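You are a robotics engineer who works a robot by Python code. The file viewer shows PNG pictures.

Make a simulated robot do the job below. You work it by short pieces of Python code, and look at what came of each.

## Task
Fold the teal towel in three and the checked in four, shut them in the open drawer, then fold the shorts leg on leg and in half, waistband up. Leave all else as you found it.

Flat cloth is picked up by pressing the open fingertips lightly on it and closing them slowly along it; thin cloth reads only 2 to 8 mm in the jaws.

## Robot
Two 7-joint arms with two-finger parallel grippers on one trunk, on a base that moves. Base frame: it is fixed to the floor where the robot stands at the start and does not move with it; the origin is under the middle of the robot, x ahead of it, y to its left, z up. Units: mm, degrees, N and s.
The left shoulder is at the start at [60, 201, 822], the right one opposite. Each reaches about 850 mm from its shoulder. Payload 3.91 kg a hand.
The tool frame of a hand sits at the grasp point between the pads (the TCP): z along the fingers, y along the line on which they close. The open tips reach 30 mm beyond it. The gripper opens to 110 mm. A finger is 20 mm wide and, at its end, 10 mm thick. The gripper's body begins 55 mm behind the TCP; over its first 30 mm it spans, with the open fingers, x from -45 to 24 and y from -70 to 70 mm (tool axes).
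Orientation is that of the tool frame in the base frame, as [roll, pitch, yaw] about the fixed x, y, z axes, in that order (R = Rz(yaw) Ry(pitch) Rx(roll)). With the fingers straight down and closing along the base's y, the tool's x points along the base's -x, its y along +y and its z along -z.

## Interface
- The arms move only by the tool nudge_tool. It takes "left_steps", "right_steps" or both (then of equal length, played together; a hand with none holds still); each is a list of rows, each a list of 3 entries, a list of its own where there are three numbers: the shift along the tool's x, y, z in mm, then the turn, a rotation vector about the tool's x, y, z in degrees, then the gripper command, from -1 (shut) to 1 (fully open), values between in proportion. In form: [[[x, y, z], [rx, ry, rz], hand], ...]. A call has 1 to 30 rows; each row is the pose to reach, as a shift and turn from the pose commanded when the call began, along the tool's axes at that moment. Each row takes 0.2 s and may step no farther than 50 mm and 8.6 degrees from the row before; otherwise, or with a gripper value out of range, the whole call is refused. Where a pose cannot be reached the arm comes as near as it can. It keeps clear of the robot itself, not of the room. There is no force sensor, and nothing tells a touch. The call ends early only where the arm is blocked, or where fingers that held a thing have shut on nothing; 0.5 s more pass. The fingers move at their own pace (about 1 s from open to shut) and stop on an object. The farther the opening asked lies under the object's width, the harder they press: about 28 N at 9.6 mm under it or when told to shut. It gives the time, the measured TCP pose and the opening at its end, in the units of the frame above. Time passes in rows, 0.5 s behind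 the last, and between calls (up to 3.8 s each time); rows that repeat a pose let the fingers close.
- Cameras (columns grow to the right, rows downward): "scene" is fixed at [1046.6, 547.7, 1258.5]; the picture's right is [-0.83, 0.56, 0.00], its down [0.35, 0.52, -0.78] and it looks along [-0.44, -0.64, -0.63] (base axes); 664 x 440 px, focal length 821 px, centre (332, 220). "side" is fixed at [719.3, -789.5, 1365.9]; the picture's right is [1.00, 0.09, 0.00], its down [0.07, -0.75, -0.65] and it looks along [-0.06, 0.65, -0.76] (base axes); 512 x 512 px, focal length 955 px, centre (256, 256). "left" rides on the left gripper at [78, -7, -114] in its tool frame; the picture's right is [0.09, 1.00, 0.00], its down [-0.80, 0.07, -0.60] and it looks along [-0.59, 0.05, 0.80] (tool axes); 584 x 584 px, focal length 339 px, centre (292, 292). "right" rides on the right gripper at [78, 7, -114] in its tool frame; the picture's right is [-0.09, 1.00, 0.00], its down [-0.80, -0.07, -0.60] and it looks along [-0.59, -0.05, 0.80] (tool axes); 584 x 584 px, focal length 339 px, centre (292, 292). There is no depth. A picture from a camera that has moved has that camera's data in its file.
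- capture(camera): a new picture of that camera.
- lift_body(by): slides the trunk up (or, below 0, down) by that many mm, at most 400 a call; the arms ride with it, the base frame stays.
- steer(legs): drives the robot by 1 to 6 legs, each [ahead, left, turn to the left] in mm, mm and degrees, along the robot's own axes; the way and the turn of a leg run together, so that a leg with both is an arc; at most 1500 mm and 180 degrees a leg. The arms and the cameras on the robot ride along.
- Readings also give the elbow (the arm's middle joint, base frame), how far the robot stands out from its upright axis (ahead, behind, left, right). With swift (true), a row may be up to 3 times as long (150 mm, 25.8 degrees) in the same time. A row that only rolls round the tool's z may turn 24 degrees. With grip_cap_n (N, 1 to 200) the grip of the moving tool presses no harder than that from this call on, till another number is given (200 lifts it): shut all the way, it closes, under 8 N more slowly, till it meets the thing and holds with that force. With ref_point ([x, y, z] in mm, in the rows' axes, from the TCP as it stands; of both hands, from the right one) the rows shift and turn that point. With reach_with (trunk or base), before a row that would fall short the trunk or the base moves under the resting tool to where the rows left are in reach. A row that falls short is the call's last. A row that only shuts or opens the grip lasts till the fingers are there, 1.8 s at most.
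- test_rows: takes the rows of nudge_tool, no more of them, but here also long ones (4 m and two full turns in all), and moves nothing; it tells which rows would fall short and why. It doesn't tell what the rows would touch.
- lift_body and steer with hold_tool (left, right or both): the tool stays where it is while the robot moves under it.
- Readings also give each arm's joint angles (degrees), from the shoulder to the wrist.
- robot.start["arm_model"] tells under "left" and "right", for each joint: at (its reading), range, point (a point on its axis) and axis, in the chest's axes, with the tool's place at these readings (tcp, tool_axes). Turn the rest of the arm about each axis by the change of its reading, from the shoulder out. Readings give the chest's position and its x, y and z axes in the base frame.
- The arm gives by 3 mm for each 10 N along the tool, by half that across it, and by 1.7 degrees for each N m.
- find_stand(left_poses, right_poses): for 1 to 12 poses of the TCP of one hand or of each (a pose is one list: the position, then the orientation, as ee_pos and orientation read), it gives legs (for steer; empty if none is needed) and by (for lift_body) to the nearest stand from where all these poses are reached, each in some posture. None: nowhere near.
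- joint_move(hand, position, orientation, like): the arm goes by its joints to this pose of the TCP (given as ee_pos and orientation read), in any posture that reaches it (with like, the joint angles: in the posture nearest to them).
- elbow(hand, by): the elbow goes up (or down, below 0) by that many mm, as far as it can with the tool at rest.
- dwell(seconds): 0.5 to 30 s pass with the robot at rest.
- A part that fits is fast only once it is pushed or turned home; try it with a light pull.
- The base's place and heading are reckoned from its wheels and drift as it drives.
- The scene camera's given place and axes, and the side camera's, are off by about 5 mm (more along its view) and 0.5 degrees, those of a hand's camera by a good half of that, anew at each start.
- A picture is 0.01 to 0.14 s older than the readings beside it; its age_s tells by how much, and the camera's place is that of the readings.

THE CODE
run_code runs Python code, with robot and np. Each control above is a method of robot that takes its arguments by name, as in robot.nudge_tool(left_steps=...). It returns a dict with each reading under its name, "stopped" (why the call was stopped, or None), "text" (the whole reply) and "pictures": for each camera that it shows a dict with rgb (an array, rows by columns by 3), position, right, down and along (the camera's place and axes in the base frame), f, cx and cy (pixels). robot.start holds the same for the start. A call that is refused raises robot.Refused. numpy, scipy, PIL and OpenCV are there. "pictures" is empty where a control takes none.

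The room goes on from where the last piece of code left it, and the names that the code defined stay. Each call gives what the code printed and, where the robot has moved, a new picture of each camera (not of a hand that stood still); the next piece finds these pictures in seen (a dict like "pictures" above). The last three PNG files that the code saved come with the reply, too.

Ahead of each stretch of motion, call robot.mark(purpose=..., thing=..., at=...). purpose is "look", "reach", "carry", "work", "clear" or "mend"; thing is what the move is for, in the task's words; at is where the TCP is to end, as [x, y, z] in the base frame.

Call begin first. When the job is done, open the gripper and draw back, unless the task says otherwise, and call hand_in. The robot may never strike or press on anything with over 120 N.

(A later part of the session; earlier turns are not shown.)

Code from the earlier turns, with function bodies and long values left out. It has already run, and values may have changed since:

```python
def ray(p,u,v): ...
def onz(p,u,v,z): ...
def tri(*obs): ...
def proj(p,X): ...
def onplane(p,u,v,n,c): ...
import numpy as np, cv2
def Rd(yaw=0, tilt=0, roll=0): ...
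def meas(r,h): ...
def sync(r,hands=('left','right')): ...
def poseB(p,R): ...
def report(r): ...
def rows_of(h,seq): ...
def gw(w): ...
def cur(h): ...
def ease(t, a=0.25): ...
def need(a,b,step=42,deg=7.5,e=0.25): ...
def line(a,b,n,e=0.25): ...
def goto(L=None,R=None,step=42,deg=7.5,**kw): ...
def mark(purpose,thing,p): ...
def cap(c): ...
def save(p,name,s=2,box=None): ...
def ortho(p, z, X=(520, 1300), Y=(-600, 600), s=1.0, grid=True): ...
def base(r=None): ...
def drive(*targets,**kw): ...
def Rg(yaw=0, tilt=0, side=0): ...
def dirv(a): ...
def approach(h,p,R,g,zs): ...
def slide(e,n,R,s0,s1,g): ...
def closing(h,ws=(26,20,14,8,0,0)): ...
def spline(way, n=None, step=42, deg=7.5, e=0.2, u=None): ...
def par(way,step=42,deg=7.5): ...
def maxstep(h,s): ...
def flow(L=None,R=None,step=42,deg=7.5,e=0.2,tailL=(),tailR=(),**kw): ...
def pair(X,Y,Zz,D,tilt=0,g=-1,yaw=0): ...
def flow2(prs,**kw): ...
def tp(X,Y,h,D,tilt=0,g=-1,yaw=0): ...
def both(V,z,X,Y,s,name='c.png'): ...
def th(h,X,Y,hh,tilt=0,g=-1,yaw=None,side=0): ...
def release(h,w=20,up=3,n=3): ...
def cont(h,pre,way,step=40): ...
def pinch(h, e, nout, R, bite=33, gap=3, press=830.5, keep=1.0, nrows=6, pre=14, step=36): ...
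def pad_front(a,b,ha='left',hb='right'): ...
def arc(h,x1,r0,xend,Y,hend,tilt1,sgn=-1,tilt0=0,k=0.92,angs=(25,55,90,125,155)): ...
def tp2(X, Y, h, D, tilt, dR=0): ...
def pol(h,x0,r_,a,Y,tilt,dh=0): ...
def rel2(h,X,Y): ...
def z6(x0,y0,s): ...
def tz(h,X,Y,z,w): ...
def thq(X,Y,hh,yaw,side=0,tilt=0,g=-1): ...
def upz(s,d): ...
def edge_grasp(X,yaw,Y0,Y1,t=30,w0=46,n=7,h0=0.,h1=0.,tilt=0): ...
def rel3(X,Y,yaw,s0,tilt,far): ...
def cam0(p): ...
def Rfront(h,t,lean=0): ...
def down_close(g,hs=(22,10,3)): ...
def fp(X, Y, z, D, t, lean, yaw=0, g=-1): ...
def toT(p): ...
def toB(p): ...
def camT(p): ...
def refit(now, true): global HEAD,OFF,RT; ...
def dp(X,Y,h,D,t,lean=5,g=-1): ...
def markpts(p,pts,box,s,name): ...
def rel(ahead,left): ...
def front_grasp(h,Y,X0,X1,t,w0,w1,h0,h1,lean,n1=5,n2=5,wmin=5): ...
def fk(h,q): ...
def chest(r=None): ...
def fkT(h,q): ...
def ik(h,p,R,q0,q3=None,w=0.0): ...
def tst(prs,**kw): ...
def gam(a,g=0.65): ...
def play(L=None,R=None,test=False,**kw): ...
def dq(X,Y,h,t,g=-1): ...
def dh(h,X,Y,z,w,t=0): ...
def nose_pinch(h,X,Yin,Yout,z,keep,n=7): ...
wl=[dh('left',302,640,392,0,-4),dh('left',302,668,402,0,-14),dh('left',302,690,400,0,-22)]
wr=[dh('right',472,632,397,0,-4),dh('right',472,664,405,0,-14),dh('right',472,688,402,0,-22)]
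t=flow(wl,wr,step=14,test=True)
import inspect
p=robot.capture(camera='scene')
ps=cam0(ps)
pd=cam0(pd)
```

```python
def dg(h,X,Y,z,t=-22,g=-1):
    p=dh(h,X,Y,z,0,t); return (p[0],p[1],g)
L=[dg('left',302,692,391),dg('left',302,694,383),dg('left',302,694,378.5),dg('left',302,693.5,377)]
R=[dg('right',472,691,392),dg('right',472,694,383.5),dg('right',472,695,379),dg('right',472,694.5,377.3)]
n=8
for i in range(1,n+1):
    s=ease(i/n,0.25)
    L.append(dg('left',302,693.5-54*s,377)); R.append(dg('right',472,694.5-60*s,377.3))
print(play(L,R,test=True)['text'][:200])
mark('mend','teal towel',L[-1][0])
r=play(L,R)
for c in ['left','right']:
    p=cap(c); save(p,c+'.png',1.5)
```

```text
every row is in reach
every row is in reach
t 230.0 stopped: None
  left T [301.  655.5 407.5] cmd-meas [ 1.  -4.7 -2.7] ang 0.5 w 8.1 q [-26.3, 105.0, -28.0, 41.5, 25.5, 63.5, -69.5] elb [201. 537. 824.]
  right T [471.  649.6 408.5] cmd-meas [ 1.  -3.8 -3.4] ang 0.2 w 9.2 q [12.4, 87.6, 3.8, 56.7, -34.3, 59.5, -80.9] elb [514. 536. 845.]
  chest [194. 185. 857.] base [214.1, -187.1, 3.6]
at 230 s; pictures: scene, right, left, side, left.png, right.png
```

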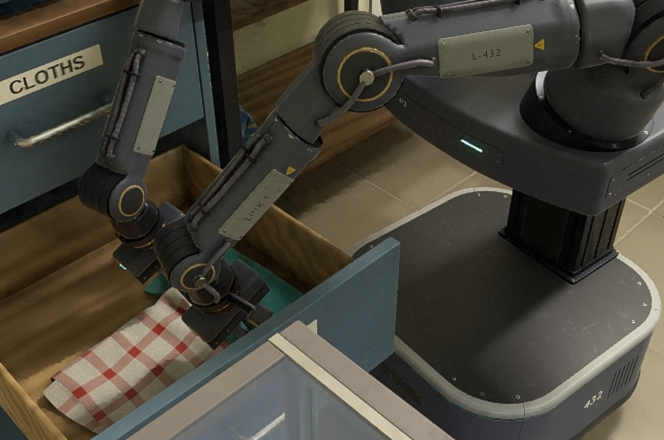

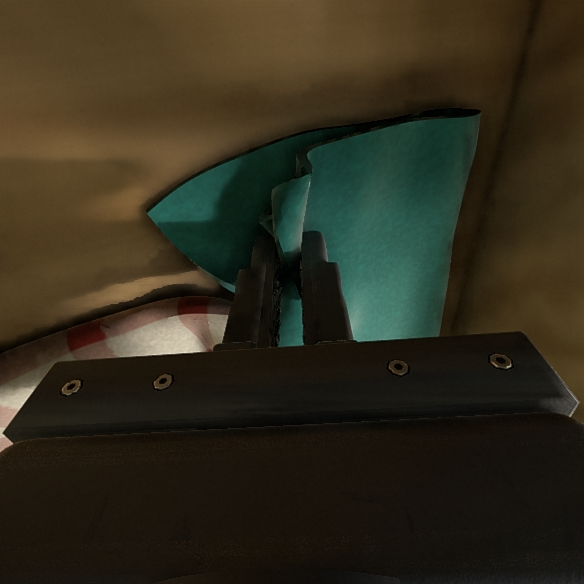

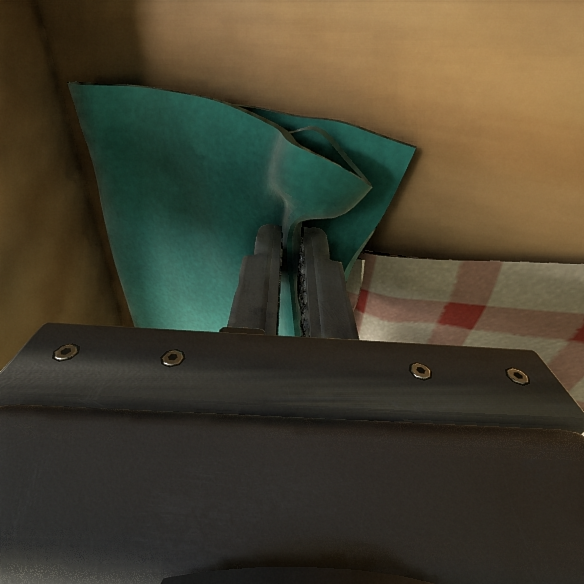

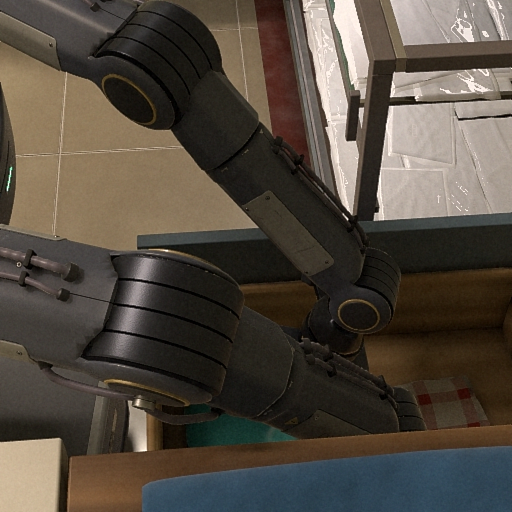

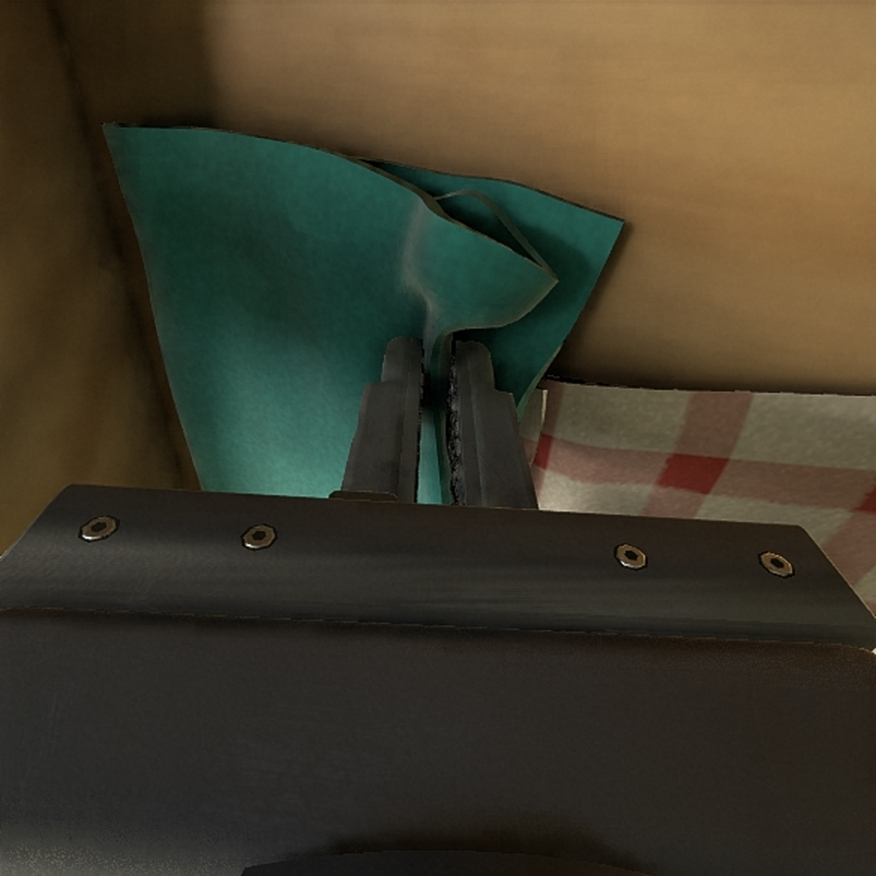

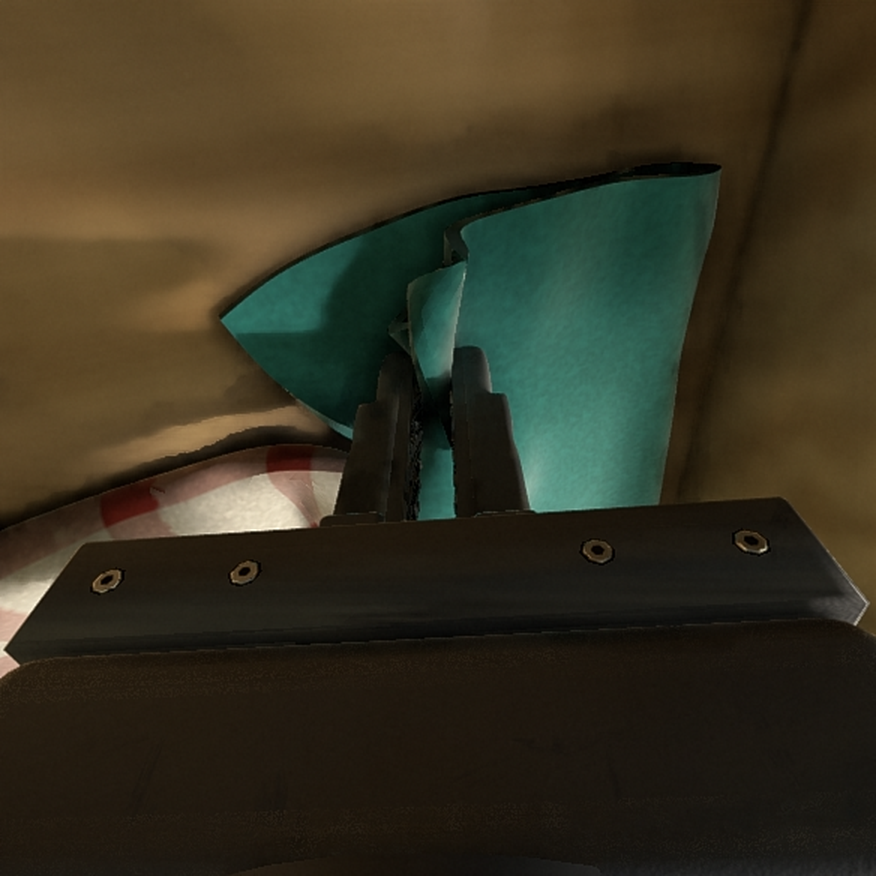

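```python
def rel(h,X,Y0):
    s=[dh(h,X,Y0+2,381,22,-22),dh(h,X,Y0+3,384,22,-22),dh(h,X,Y0+4,387,22,-21),dh(h,X,Y0+6,389,22,-19)]
    s=cont(h,s,[dh(h,X,Y0+25,390,22,-12),dh(h,X,Y0+48,392,22,-5),dh(h,X,Y0+60,410,22,0),dh(h,X,Y0+40,465,22,0)],step=18)
    return s
L=rel('left',302,643); R=rel('right',472,638)
print(len(L),len(R))
print(play(L,R,test=True)['text'][:200])
mark('mend','teal towel',L[-1][0])
r=play(L,R)
V={c:cap(c) for c in ['left','right']}
for c in V: save(gam(V[c]['rgb']) if False else V[c],c+'.png',1.5)
both(V,378,(200,580),(490,950),1.5)
```

```text
13 13
every row is in reach
every row is in reach
t 233.0 stopped: None
  left T [300.7 683.9 494.5] cmd-meas [ 1.3 -0.9  0.5] ang 0.1 w 22.0 q [-40.1, 87.9, -31.6, 69.3, 25.0, 38.5, -69.5] elb [231. 499. 944.]
  right T [471.4 678.2 494.9] cmd-meas [ 0.6 -0.2  0.1] ang 0.2 w 22.2 q [8.6, 67.7, 0.8, 82.4, -39.9, 33.1, -71.0] elb [526. 513. 962.]
  chest [194. 185. 858.] base [214.1, -187.1, 3.6]
at 233 s; pictures: scene, right, left, side, left.png, right.png, c.png
```

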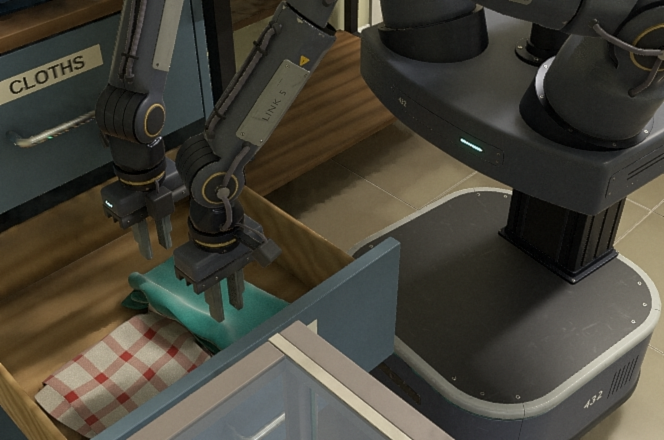

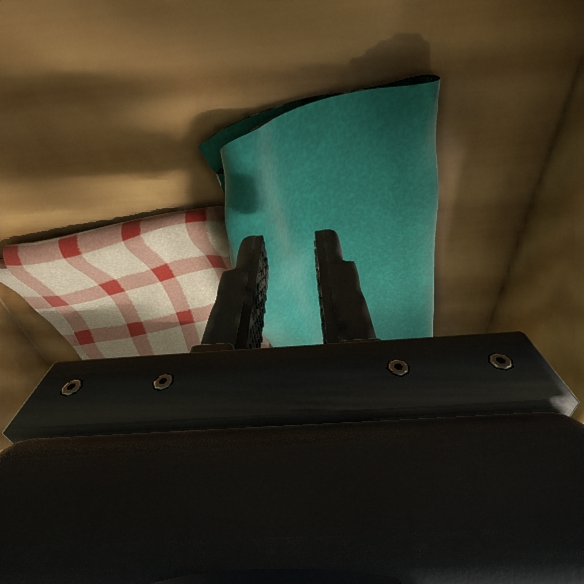

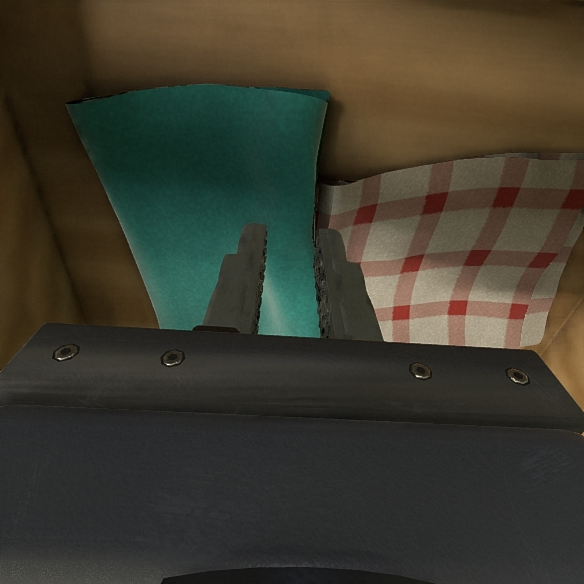

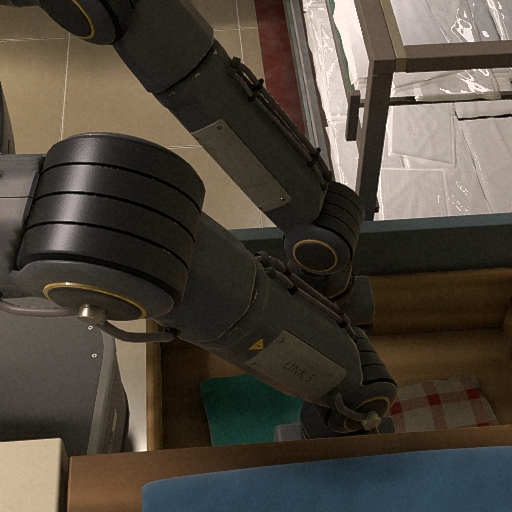

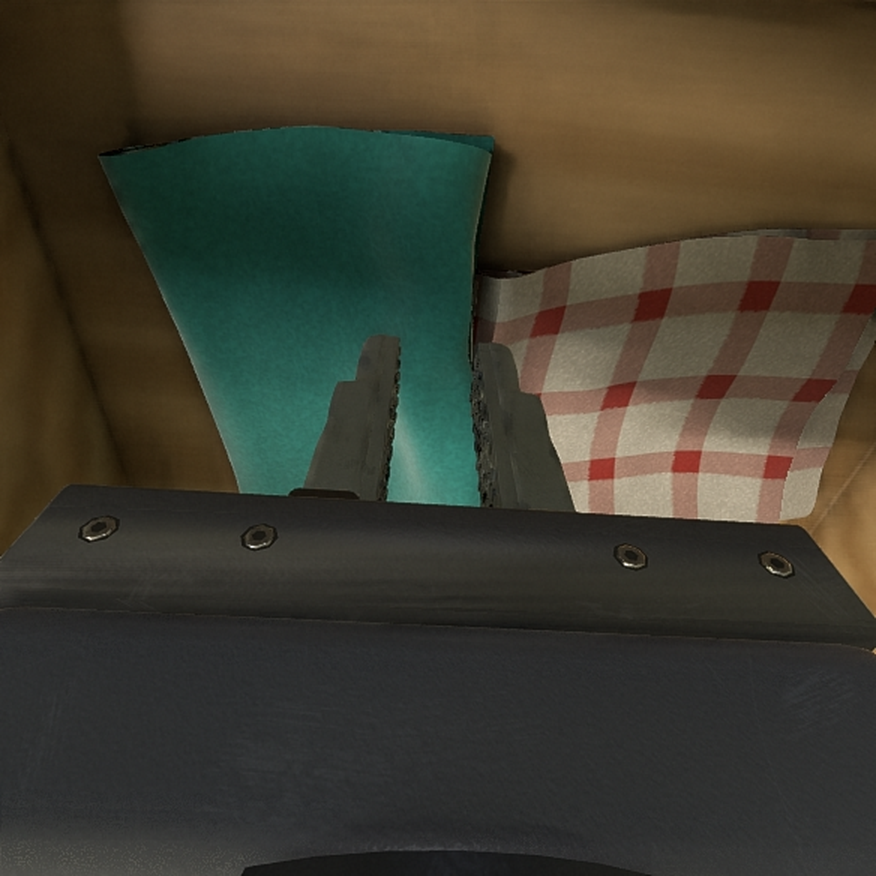

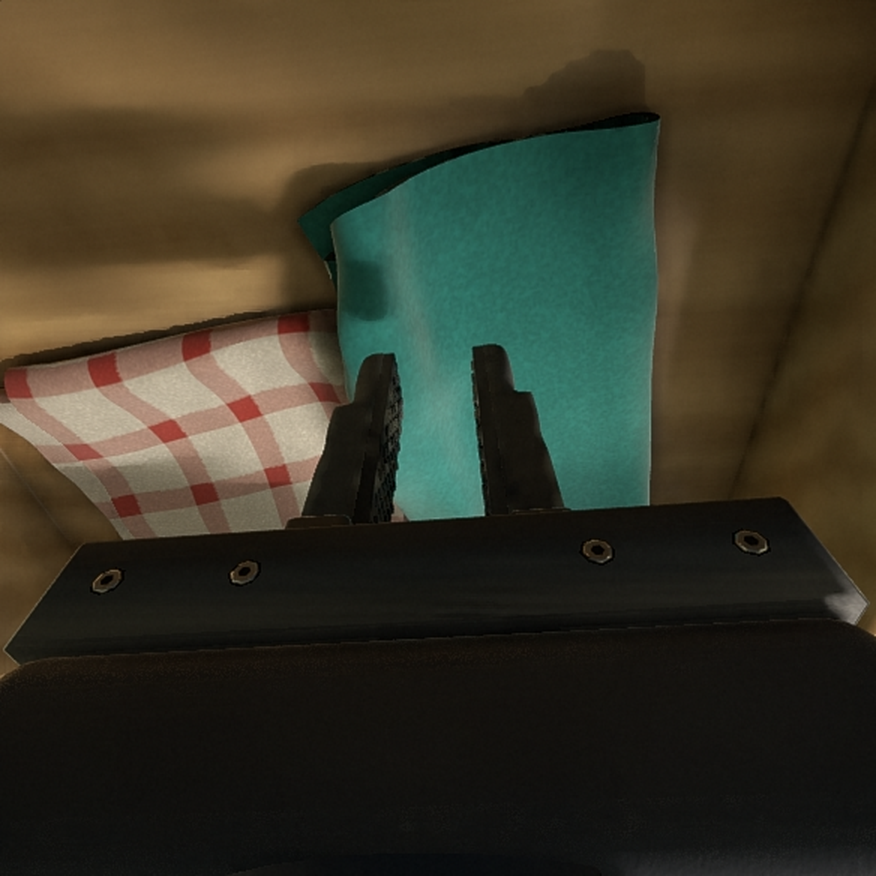

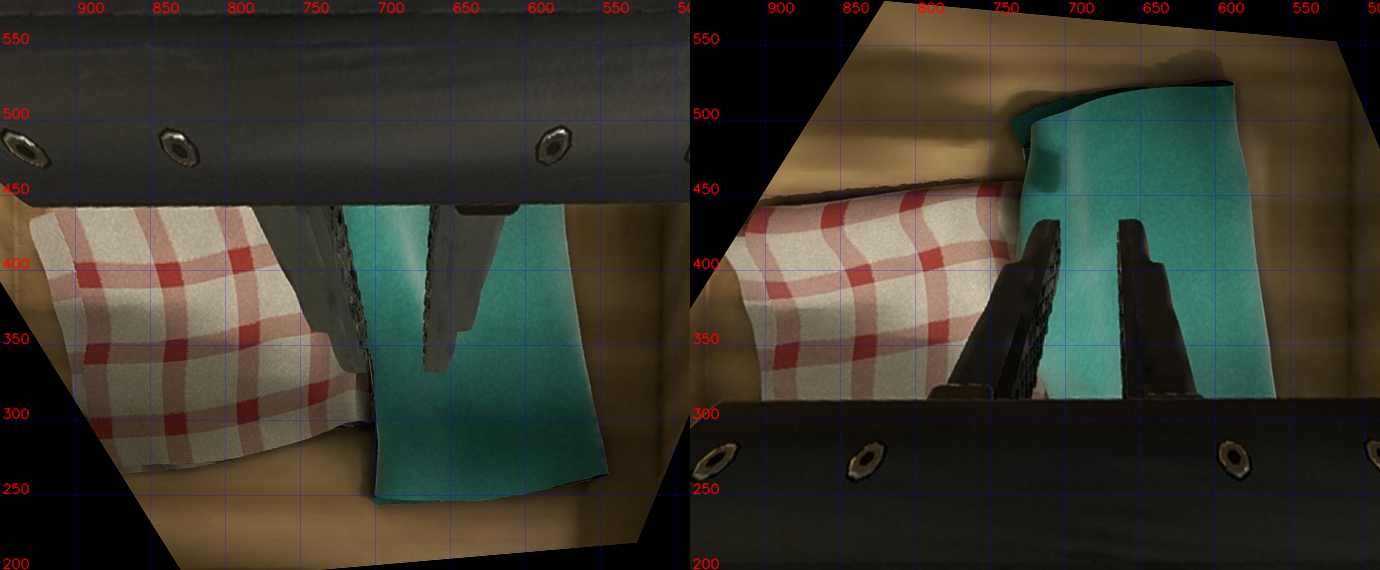

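```python
ps=cam0(robot.capture(camera='scene')['pictures']['scene'])
import PIL.Image as I
def zoom(p,box,s,name,g=0.7):
    im=(255*(p['rgb'][box[1]:box[3],box[0]:box[2]]/255.)**g).astype(np.uint8)
    I.fromarray(im).resize((int(im.shape[1]*s),int(im.shape[0]*s)),I.BICUBIC).save(name)
zoom(ps,(20,240,310,440),4.5,'a.png')
zoom(V['right'],(130,60,330,360),3.5,'b.png')
zoom(V['left'],(240,70,440,340),3.5,'c.png')
```

```text
at 233 s; pictures: a.png, b.png, c.png
```

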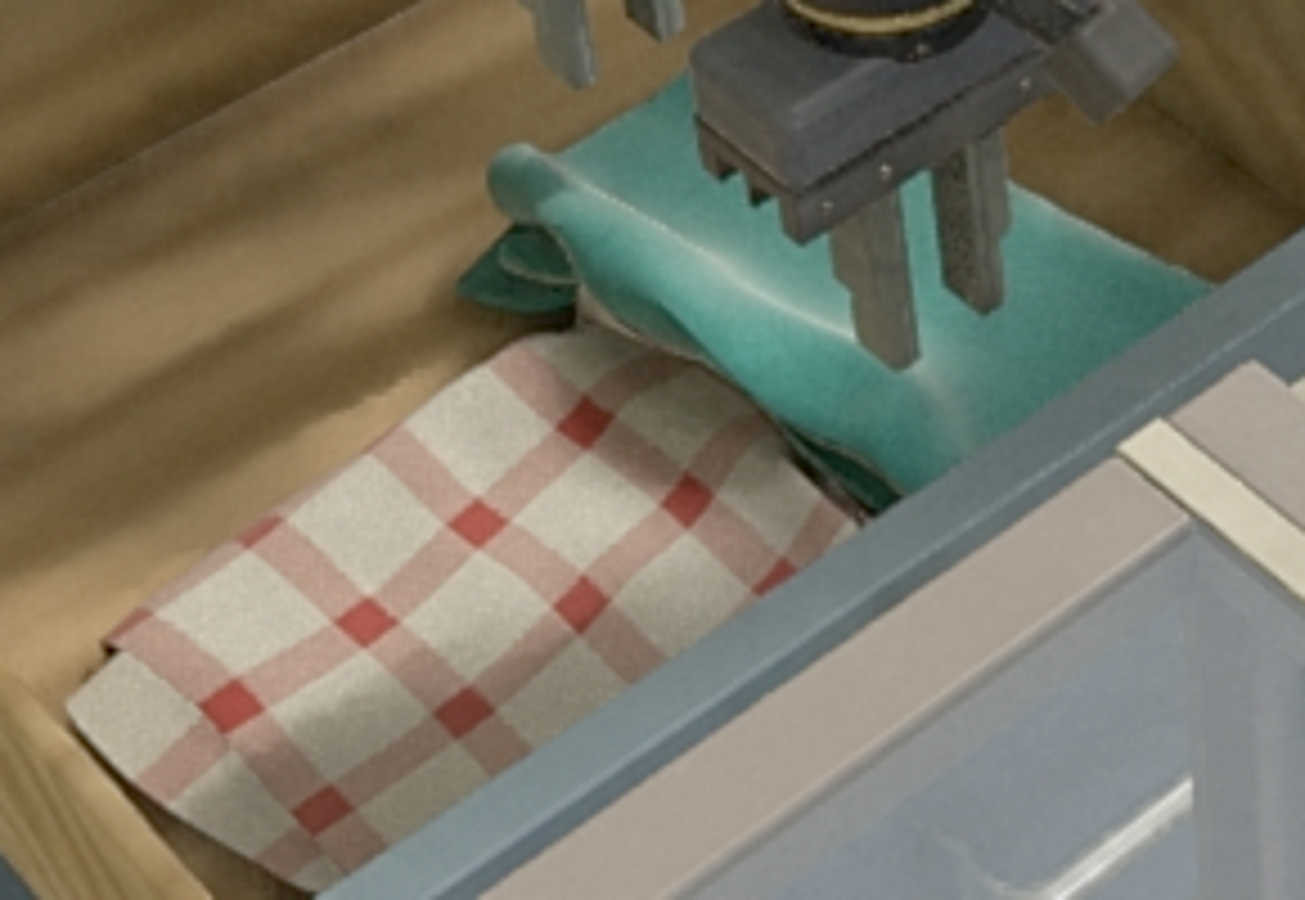

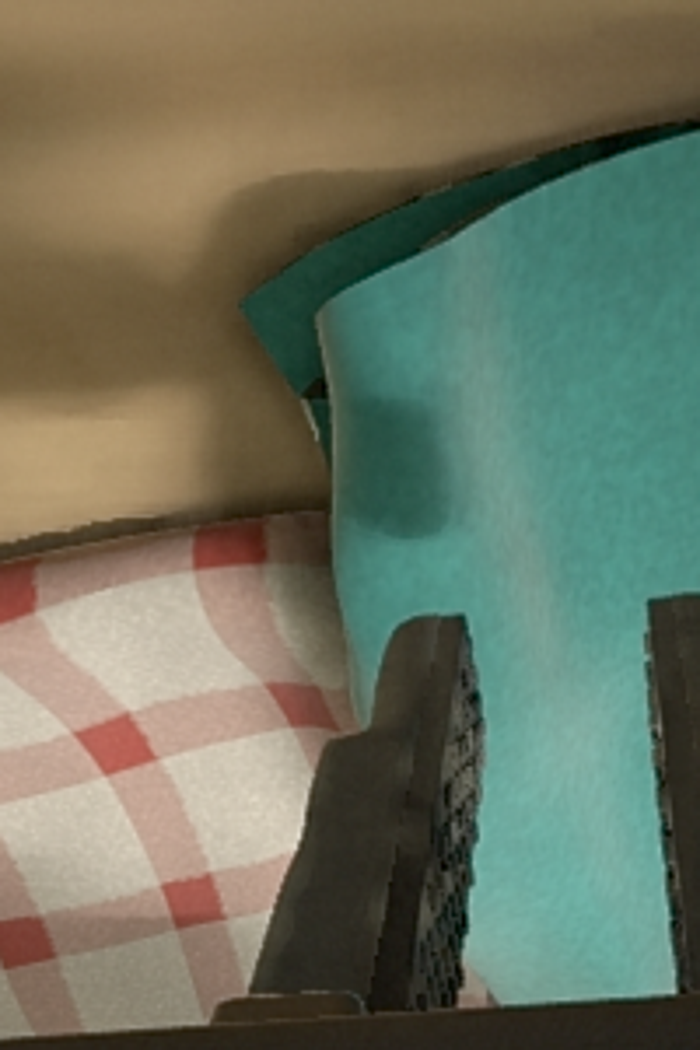

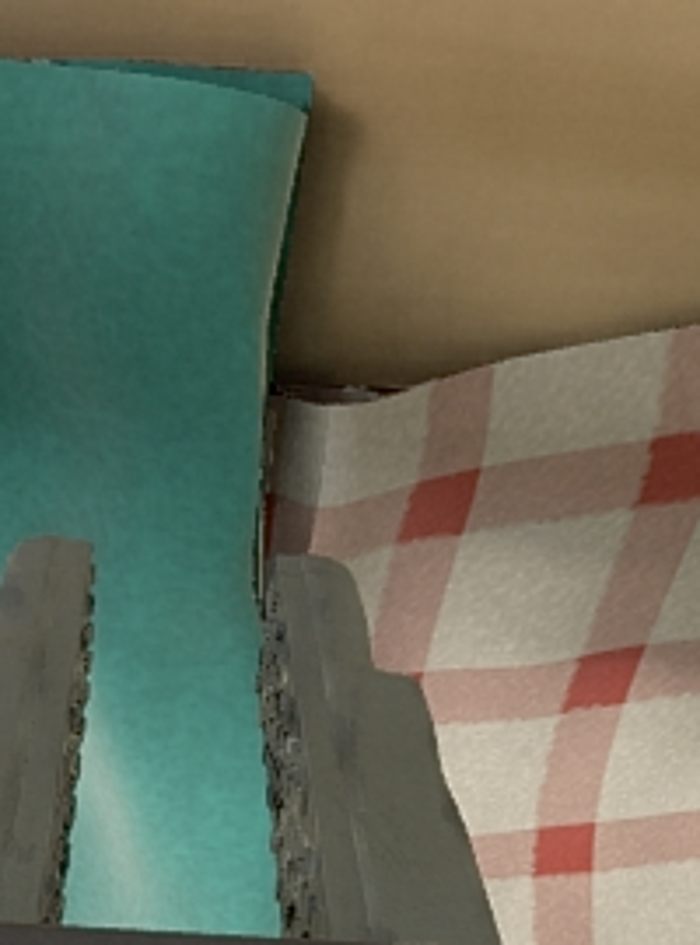

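```python
def slide(h,X,Y,dY,z=379.3,w=22,n=7,dX=0,up=(0,60,465)):
    s=spline([cur(h),dh(h,X,Y+6,415,w),dh(h,X,Y,392,w)],n=5)
    s+=[dh(h,X,Y,384,w),dh(h,X,Y,z+0.5,w),dh(h,X,Y-0.3*np.sign(-dY),z,w)]
    for i in range(1,n+1):
        e=ease(i/n,0.25); s.append(dh(h,X+dX*e,Y+dY*e,z,w))
    s+=[dh(h,X+dX,Y+dY,z+1,w),dh(h,X+dX,Y+dY,z+9,w)]
    s+=spline([s[-1],dh(h,X+dX,Y+dY+2,z+35,w),dh(h,X+dX+up[0],Y+dY+up[1],up[2],w)],n=5)
    return s
L=slide('left',302,622,-32,up=(0,70,465)); R=slide('right',472,645,-60,up=(0,75,465))
print(play(L,R,test=True)['text'][:200])
mark('mend','teal towel',L[-1][0])
r=play(L,R)
V={c:cap(c) for c in ['left','right']}
both(V,378,(200,580),(490,950),1.5)
ps=cam0(robot.capture(camera='scene')['pictures']['scene']); zoom(ps,(20,240,310,440),4.5,'a.png')
```

```text
every row is in reach
every row is in reach
t 237.8 stopped: None
  left T [301.  661.  494.6] cmd-meas [ 1.  -1.   0.4] ang 0.1 w 22.0 q [-42.3, 86.7, -30.8, 74.4, 26.0, 35.5, -69.6] elb [236. 490. 955.]
  right T [470.8 660.7 495.1] cmd-meas [ 1.2 -0.7 -0.1] ang 0.2 w 22.2 q [8.3, 66.3, -0.5, 86.6, -40.7, 30.3, -69.5] elb [526. 510. 971.]
  chest [194. 185. 858.] base [214.1, -187.1, 3.6]
at 238 s; pictures: scene, right, left, side, c.png, a.png
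```

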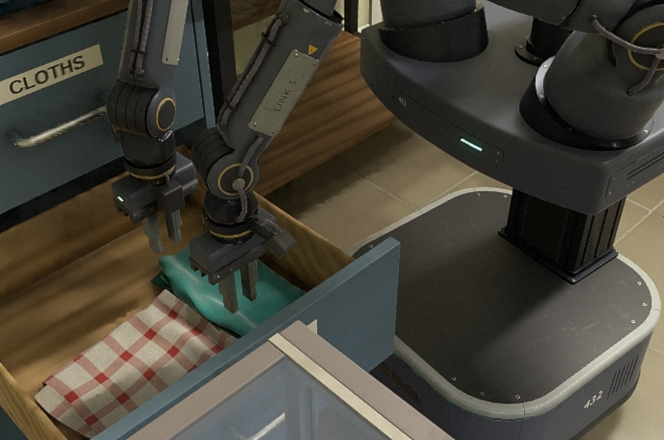

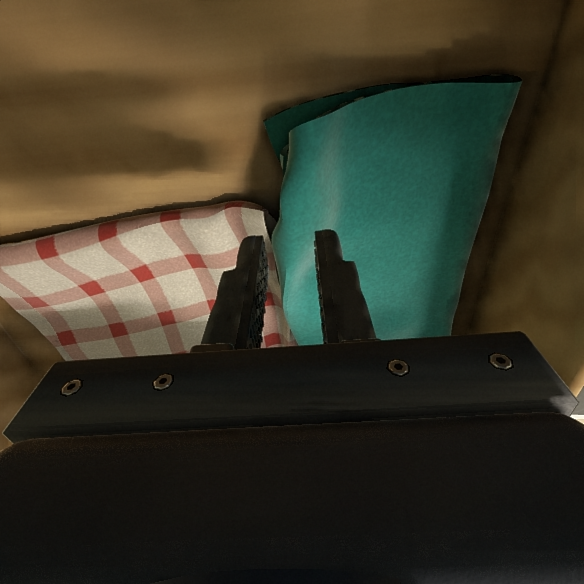

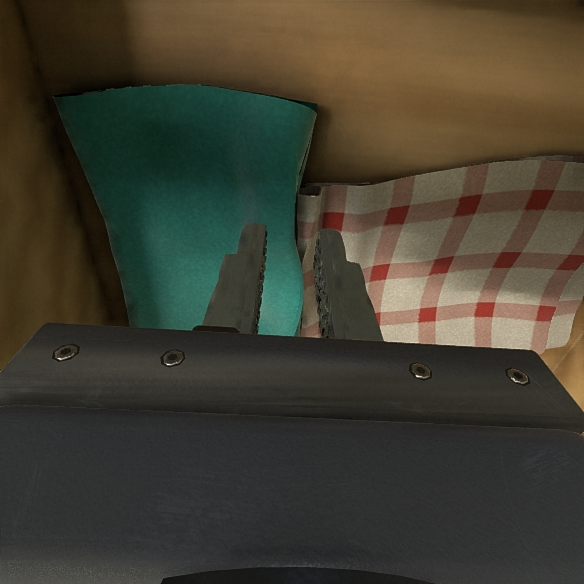

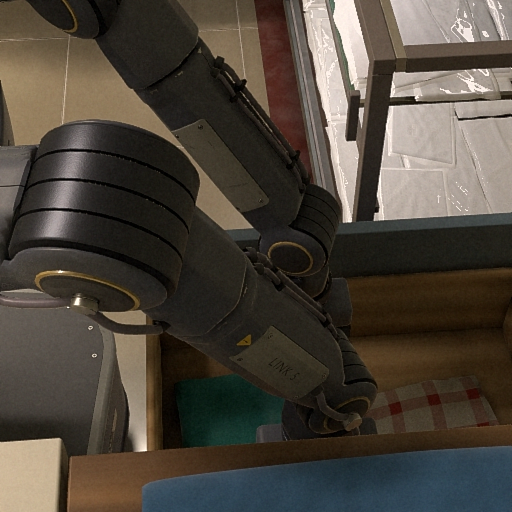

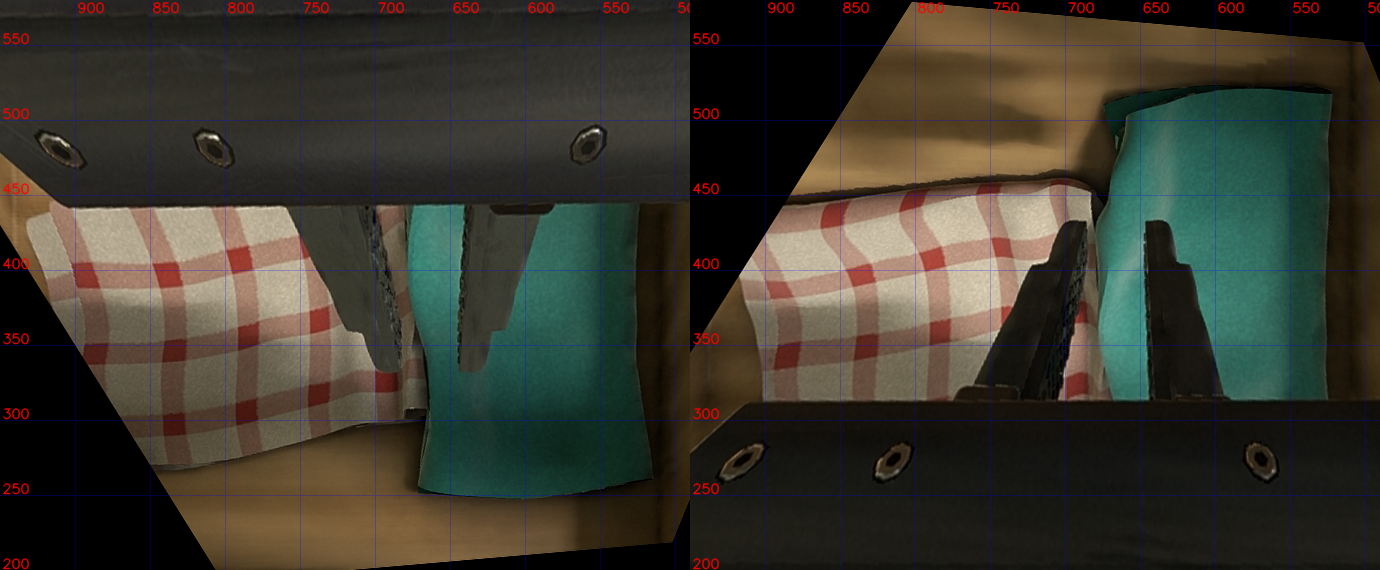

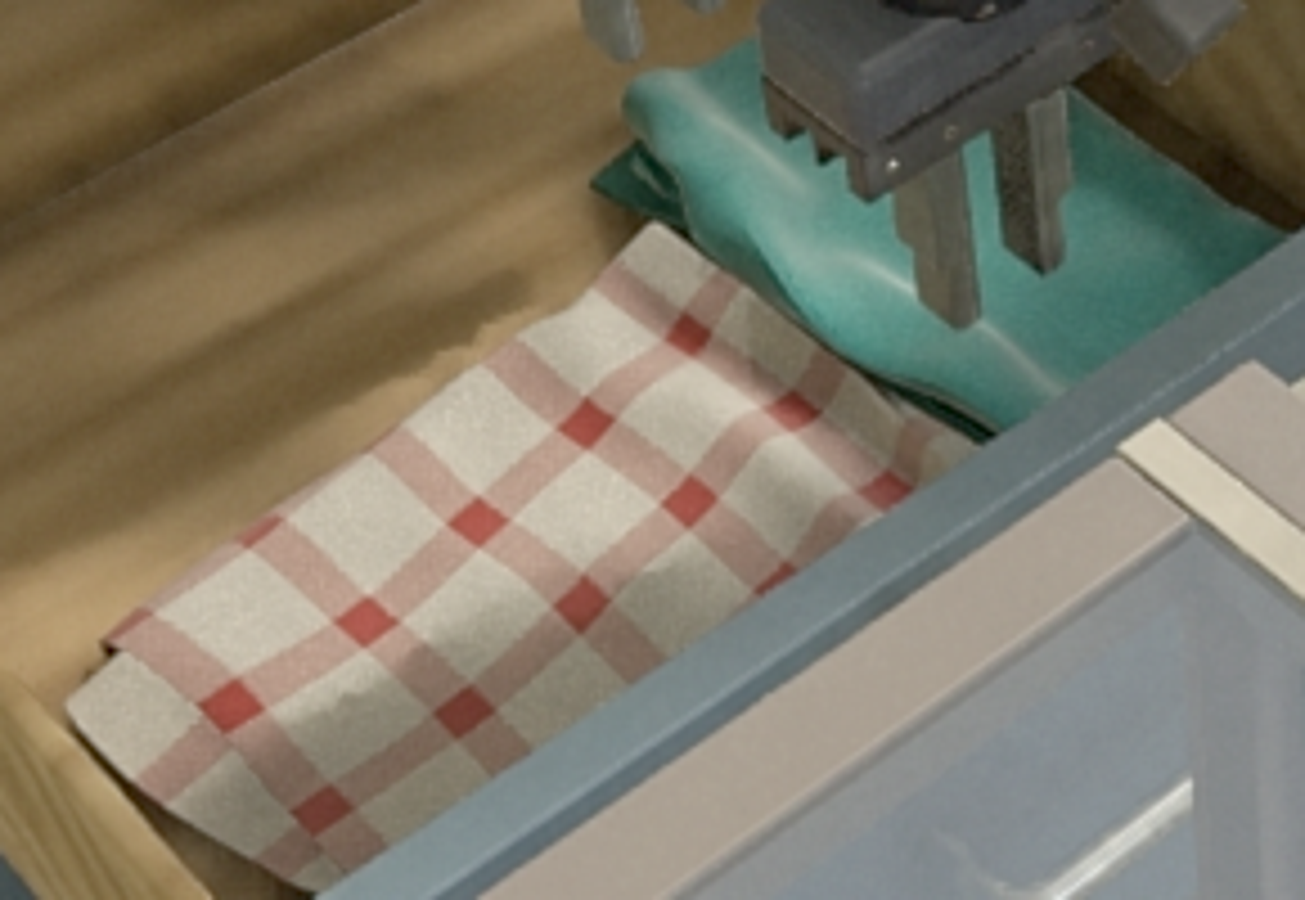

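```python
zoom(V['right'],(230,60,430,260),5,'b.png',0.55)
zoom(ps,(140,240,260,350),9,'a.png',0.6)
zoom(V['left'],(240,70,440,340),3.5,'c.png')
```

```text
at 238 s; pictures: b.png, a.png, c.png
```

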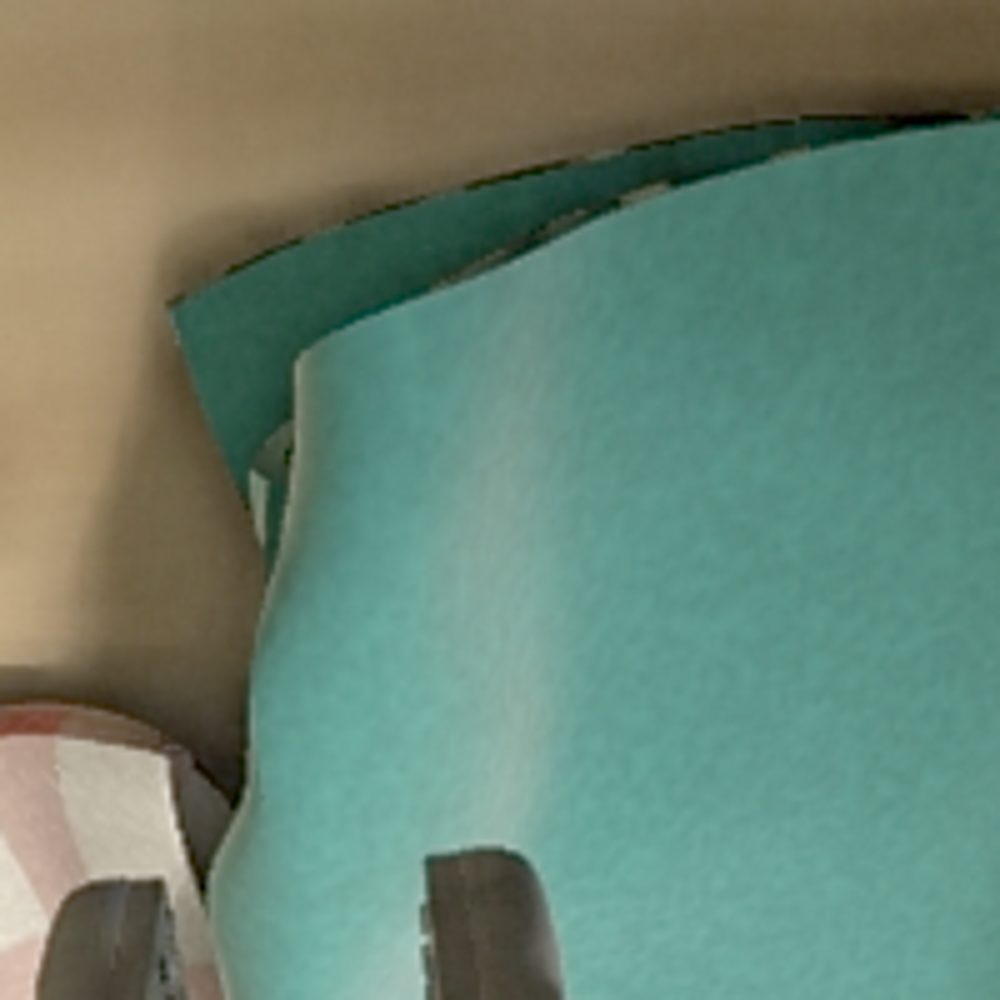

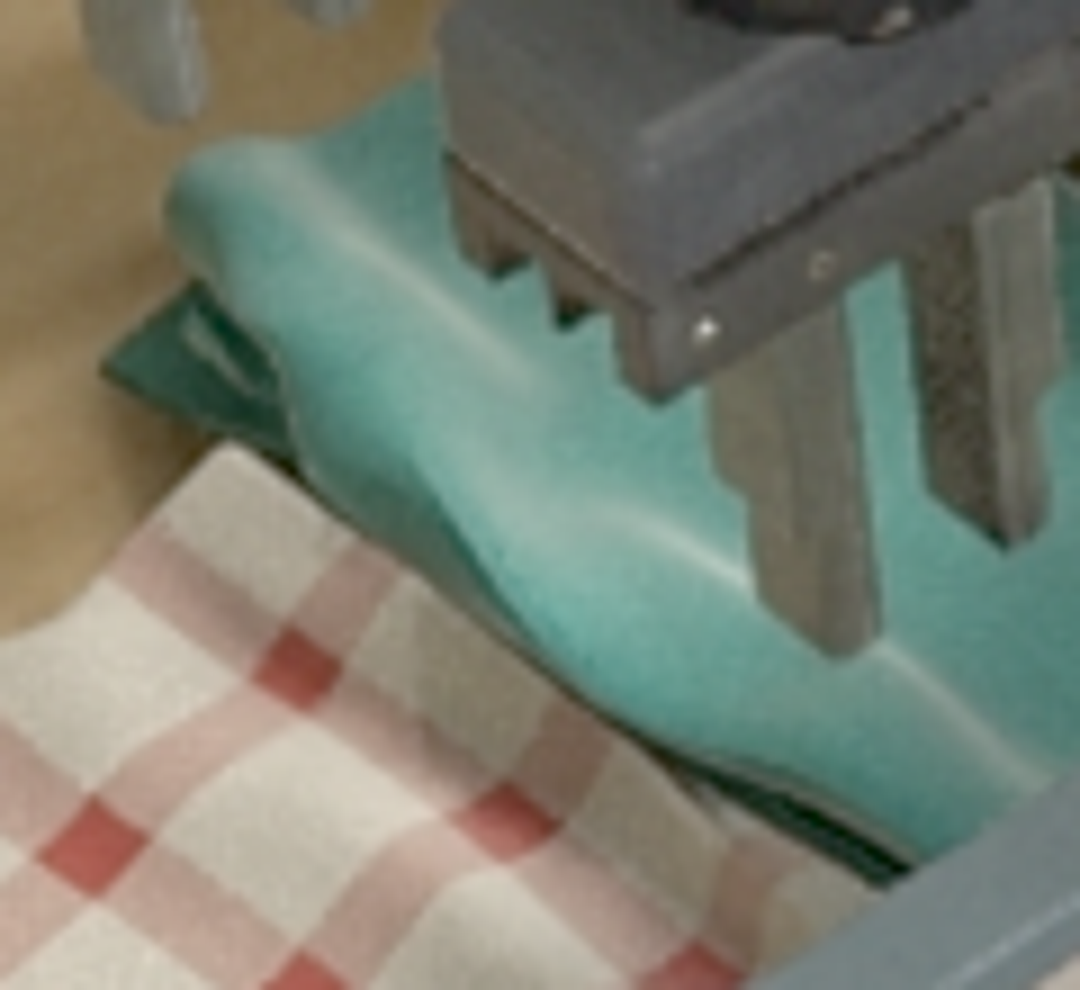

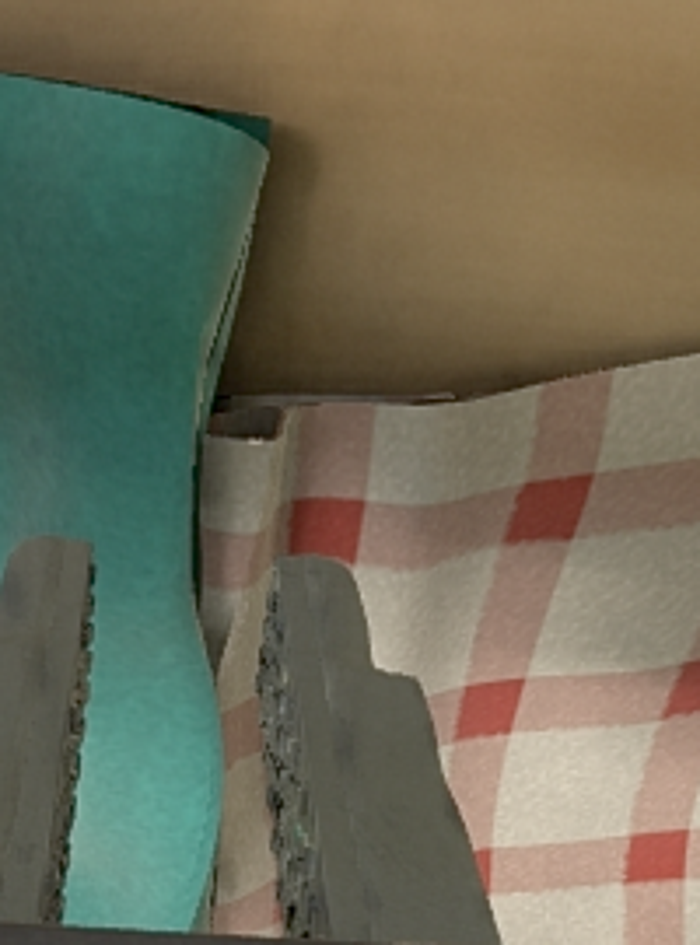

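```python
Rr=V['right']; Ll=V['left']
def zr(u,v): return (Rr,230+u/5,60+v/5)
def zs(u,v): return (ps,140+u/9,240+v/9)
def zl(u,v): return (Ll,240+u/3.5,70+v/3.5)
print('flap corner',tri(zr(170,305),zs(102,365)))
print('nose corner',tri(zr(300,355),zs(165,205)))
print('small loop',tri(zr(252,470),zs(188,330)))
print('checked corner',tri(zr(168,752),zs(230,442)))
zoom(Rr,(0,180,330,370),4,'b.png',0.7)
zoom(Ll,(280,130,584,370),4,'c.png',0.7)
```

```text
flap corner (array([510.5, 675. , 376. ]), [0.7, 0.7])
nose corner (array([508.8, 658.7, 404.2]), [0.5, 0.5])
small loop (array([493.7, 666.4, 390.1]), [0.9, 0.9])
checked corner (array([460.4, 680.8, 396. ]), [0.5, 0.5])
at 238 s; pictures: b.png, c.png
```

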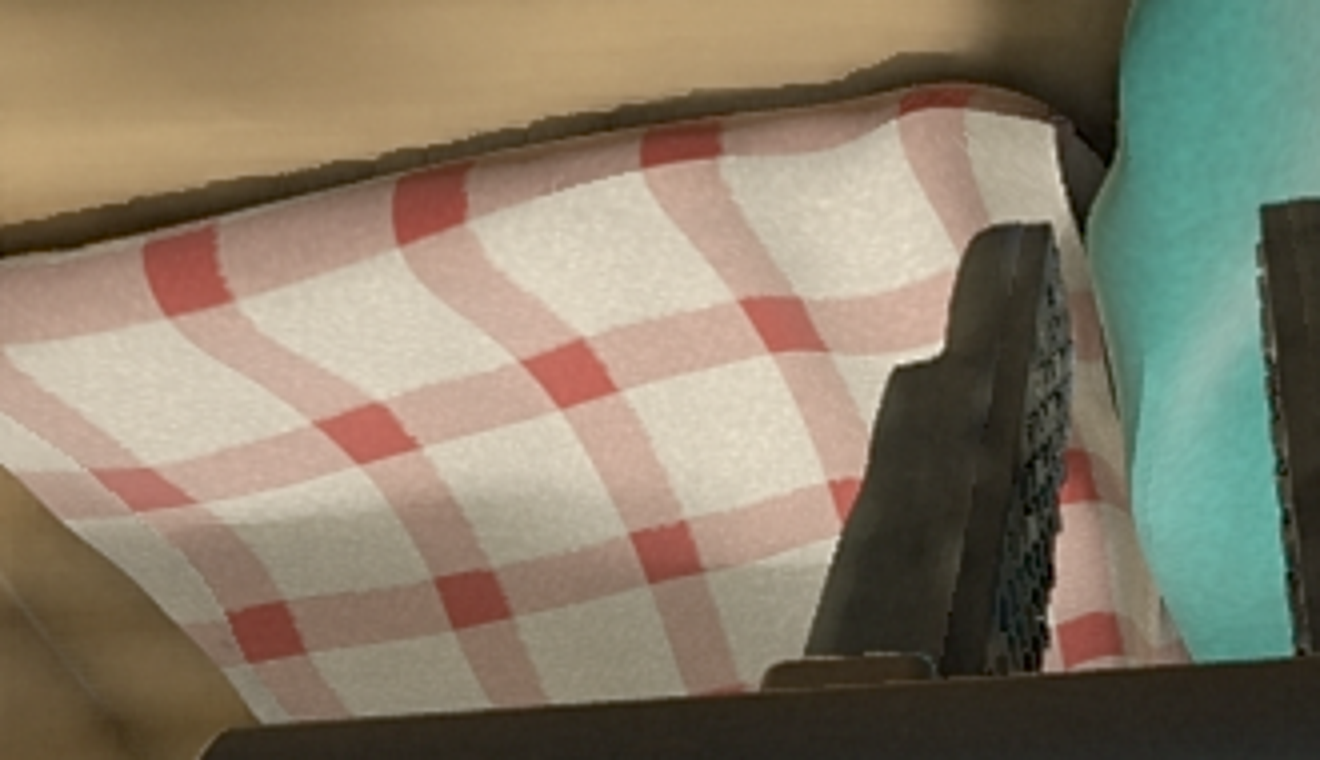

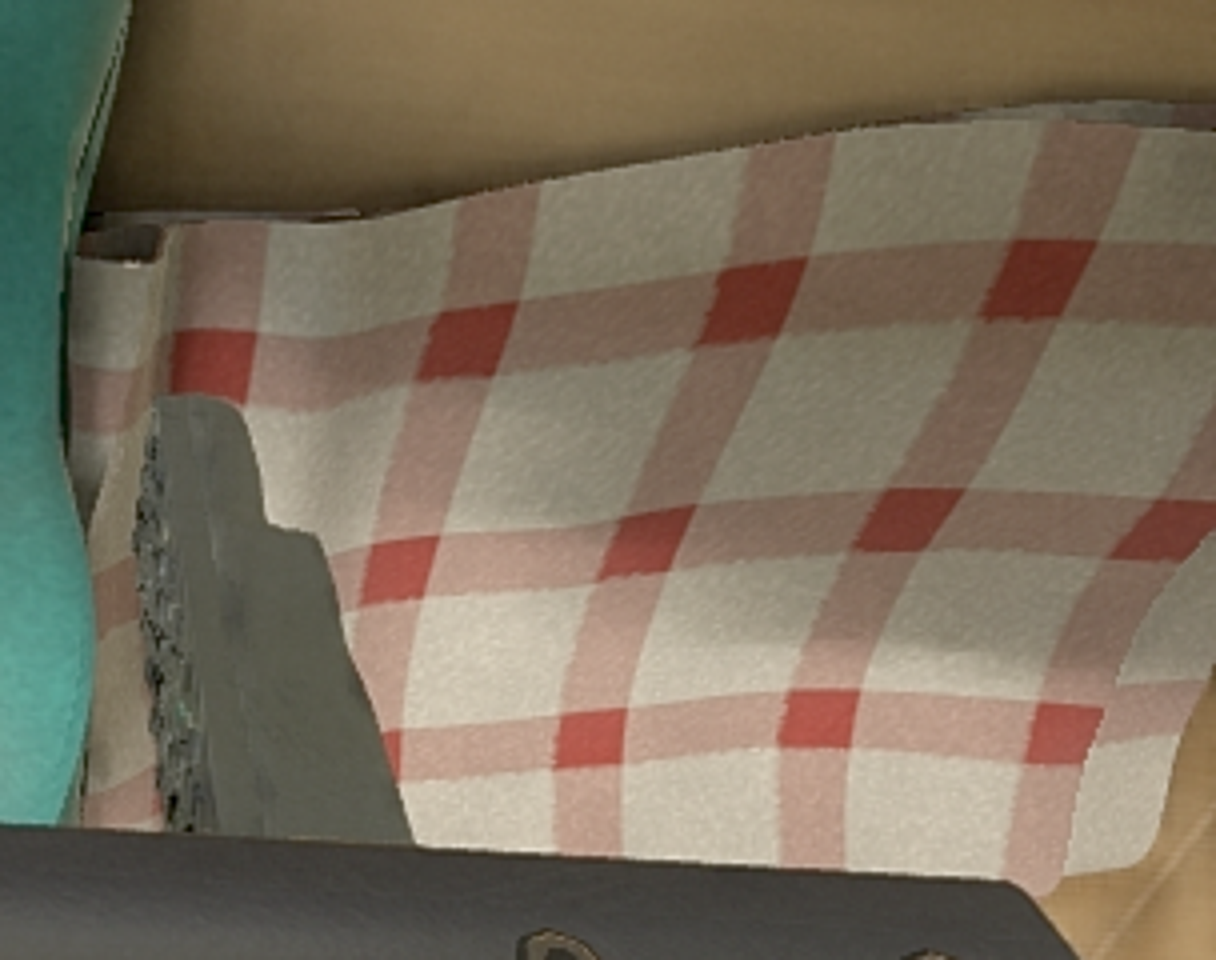

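```python
def onY(p,u,v,Y):
    o,d=ray(p,u,v); return o+d*(Y-o[1])/d[1]
for nm,(u,v),Y in [('nose low',(900,845),667),('nose low',(820,790),667),('nose low',(730,760),669),('flap edge',(880,885),668),('flap edge',(780,820),668),('nose',(620,680),677),('crease',(480,550),674),('crease',(410,460),668),('lobe',(305,450),672),('lobe',(280,360),664),('crest',(270,145),645),('crest',(610,510),650),('crest',(1020,770),640)]:
    print(nm,onY(*zs(u,v),Y).round(0))
print(robot.start['arm_model']['right'].keys() if isinstance(robot.start['arm_model']['right'],dict) else type(robot.start['arm_model']['right']))
am=robot.start['arm_model']['right']
try: print([j['range'] for j in am['joints']])
except Exception as e: print(am)
for t in (-35,-45,-55):
    print(t,tst([(dh('left',302,700,420,30,t),dh('right',472,700,420,30,t)),(dh('left',302,640,395,30,t),dh('right',472,640,395,30,t))]))
```

```text
nose low [300. 667. 410.]
nose low [320. 667. 407.]
nose low [342. 669. 400.]
flap edge [305. 668. 398.]
flap edge [331. 668. 393.]
nose [358. 677. 412.]
crease [399. 674. 409.]
crease [426. 668. 406.]
lobe [453. 672. 393.]
lobe [470. 664. 397.]
crest [495. 645. 418.]
crest [397. 650. 404.]
crest [304. 640. 404.]
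dict_keys(['at', 'range', 'point', 'axis', 'slides', 'tcp', 'tool_axes'])
{'at': [10.94, 36.54, -9.88, 96.8, -19.67, 42.16, -4.5], 'range': [[-129.0, 129.0], [-84.0, 118.0], [-147.0, 147.0], [2.0, 152.0], [-164.0, 164.0], [-115.0, 115.0], [-172.0, 172.0]], 'point': [[58.4, -145.8, -150.7], [58.1, -200.8, 0.5], [117.2, -239.5, 73.3], [255.1, -329.7, 243.0], [322.2, -334.9, 169.3], [464.7, -346.2, 12.5], [465.0, -346.2, -57.5]], 'axis': [[0.0022, 0.3423, -0.9396], [0.1889, 0.9225, 0.3365], [0.5829, -0.3811, 0.7176], [0.3218, 0.9192, 0.2268], [0.6718, -0.0529, -0.7388], [0.0784, 0.9969, -0.0001], [0.0037, -0.0004, -1.0]], 'slides': [False, False, False, False, False, False, False], 'tcp': [465.5, -346.2, -192.5], 'tool_axes': [[-1.0, 0.0, -0.0037], [0.0, 1.0, -0.0004], [0.0037, -0.0004, -1.0]]}
-35 left hand would fall short: row 6, 7, 8 (row 6: joint 4 at its end (1 is at the shoulder); short by 13.0 mm and 7.0 degrees; another posture of the ar
-45 left hand would fall short: row 5, 6, 7, 8, 9, 10 (row 5: joint 4 at its end (1 is at the shoulder); short by 4.0 mm and 2.0 degrees; the last pose is
-55 left hand would fall short: row 6, 7, 8, 9, 10, 11, 12 (row 6: joint 4 at its end (1 is at the shoulder); short by 9.0 mm and 6.0 degrees; no clear po
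at 238 s; pictures: scene, side
```

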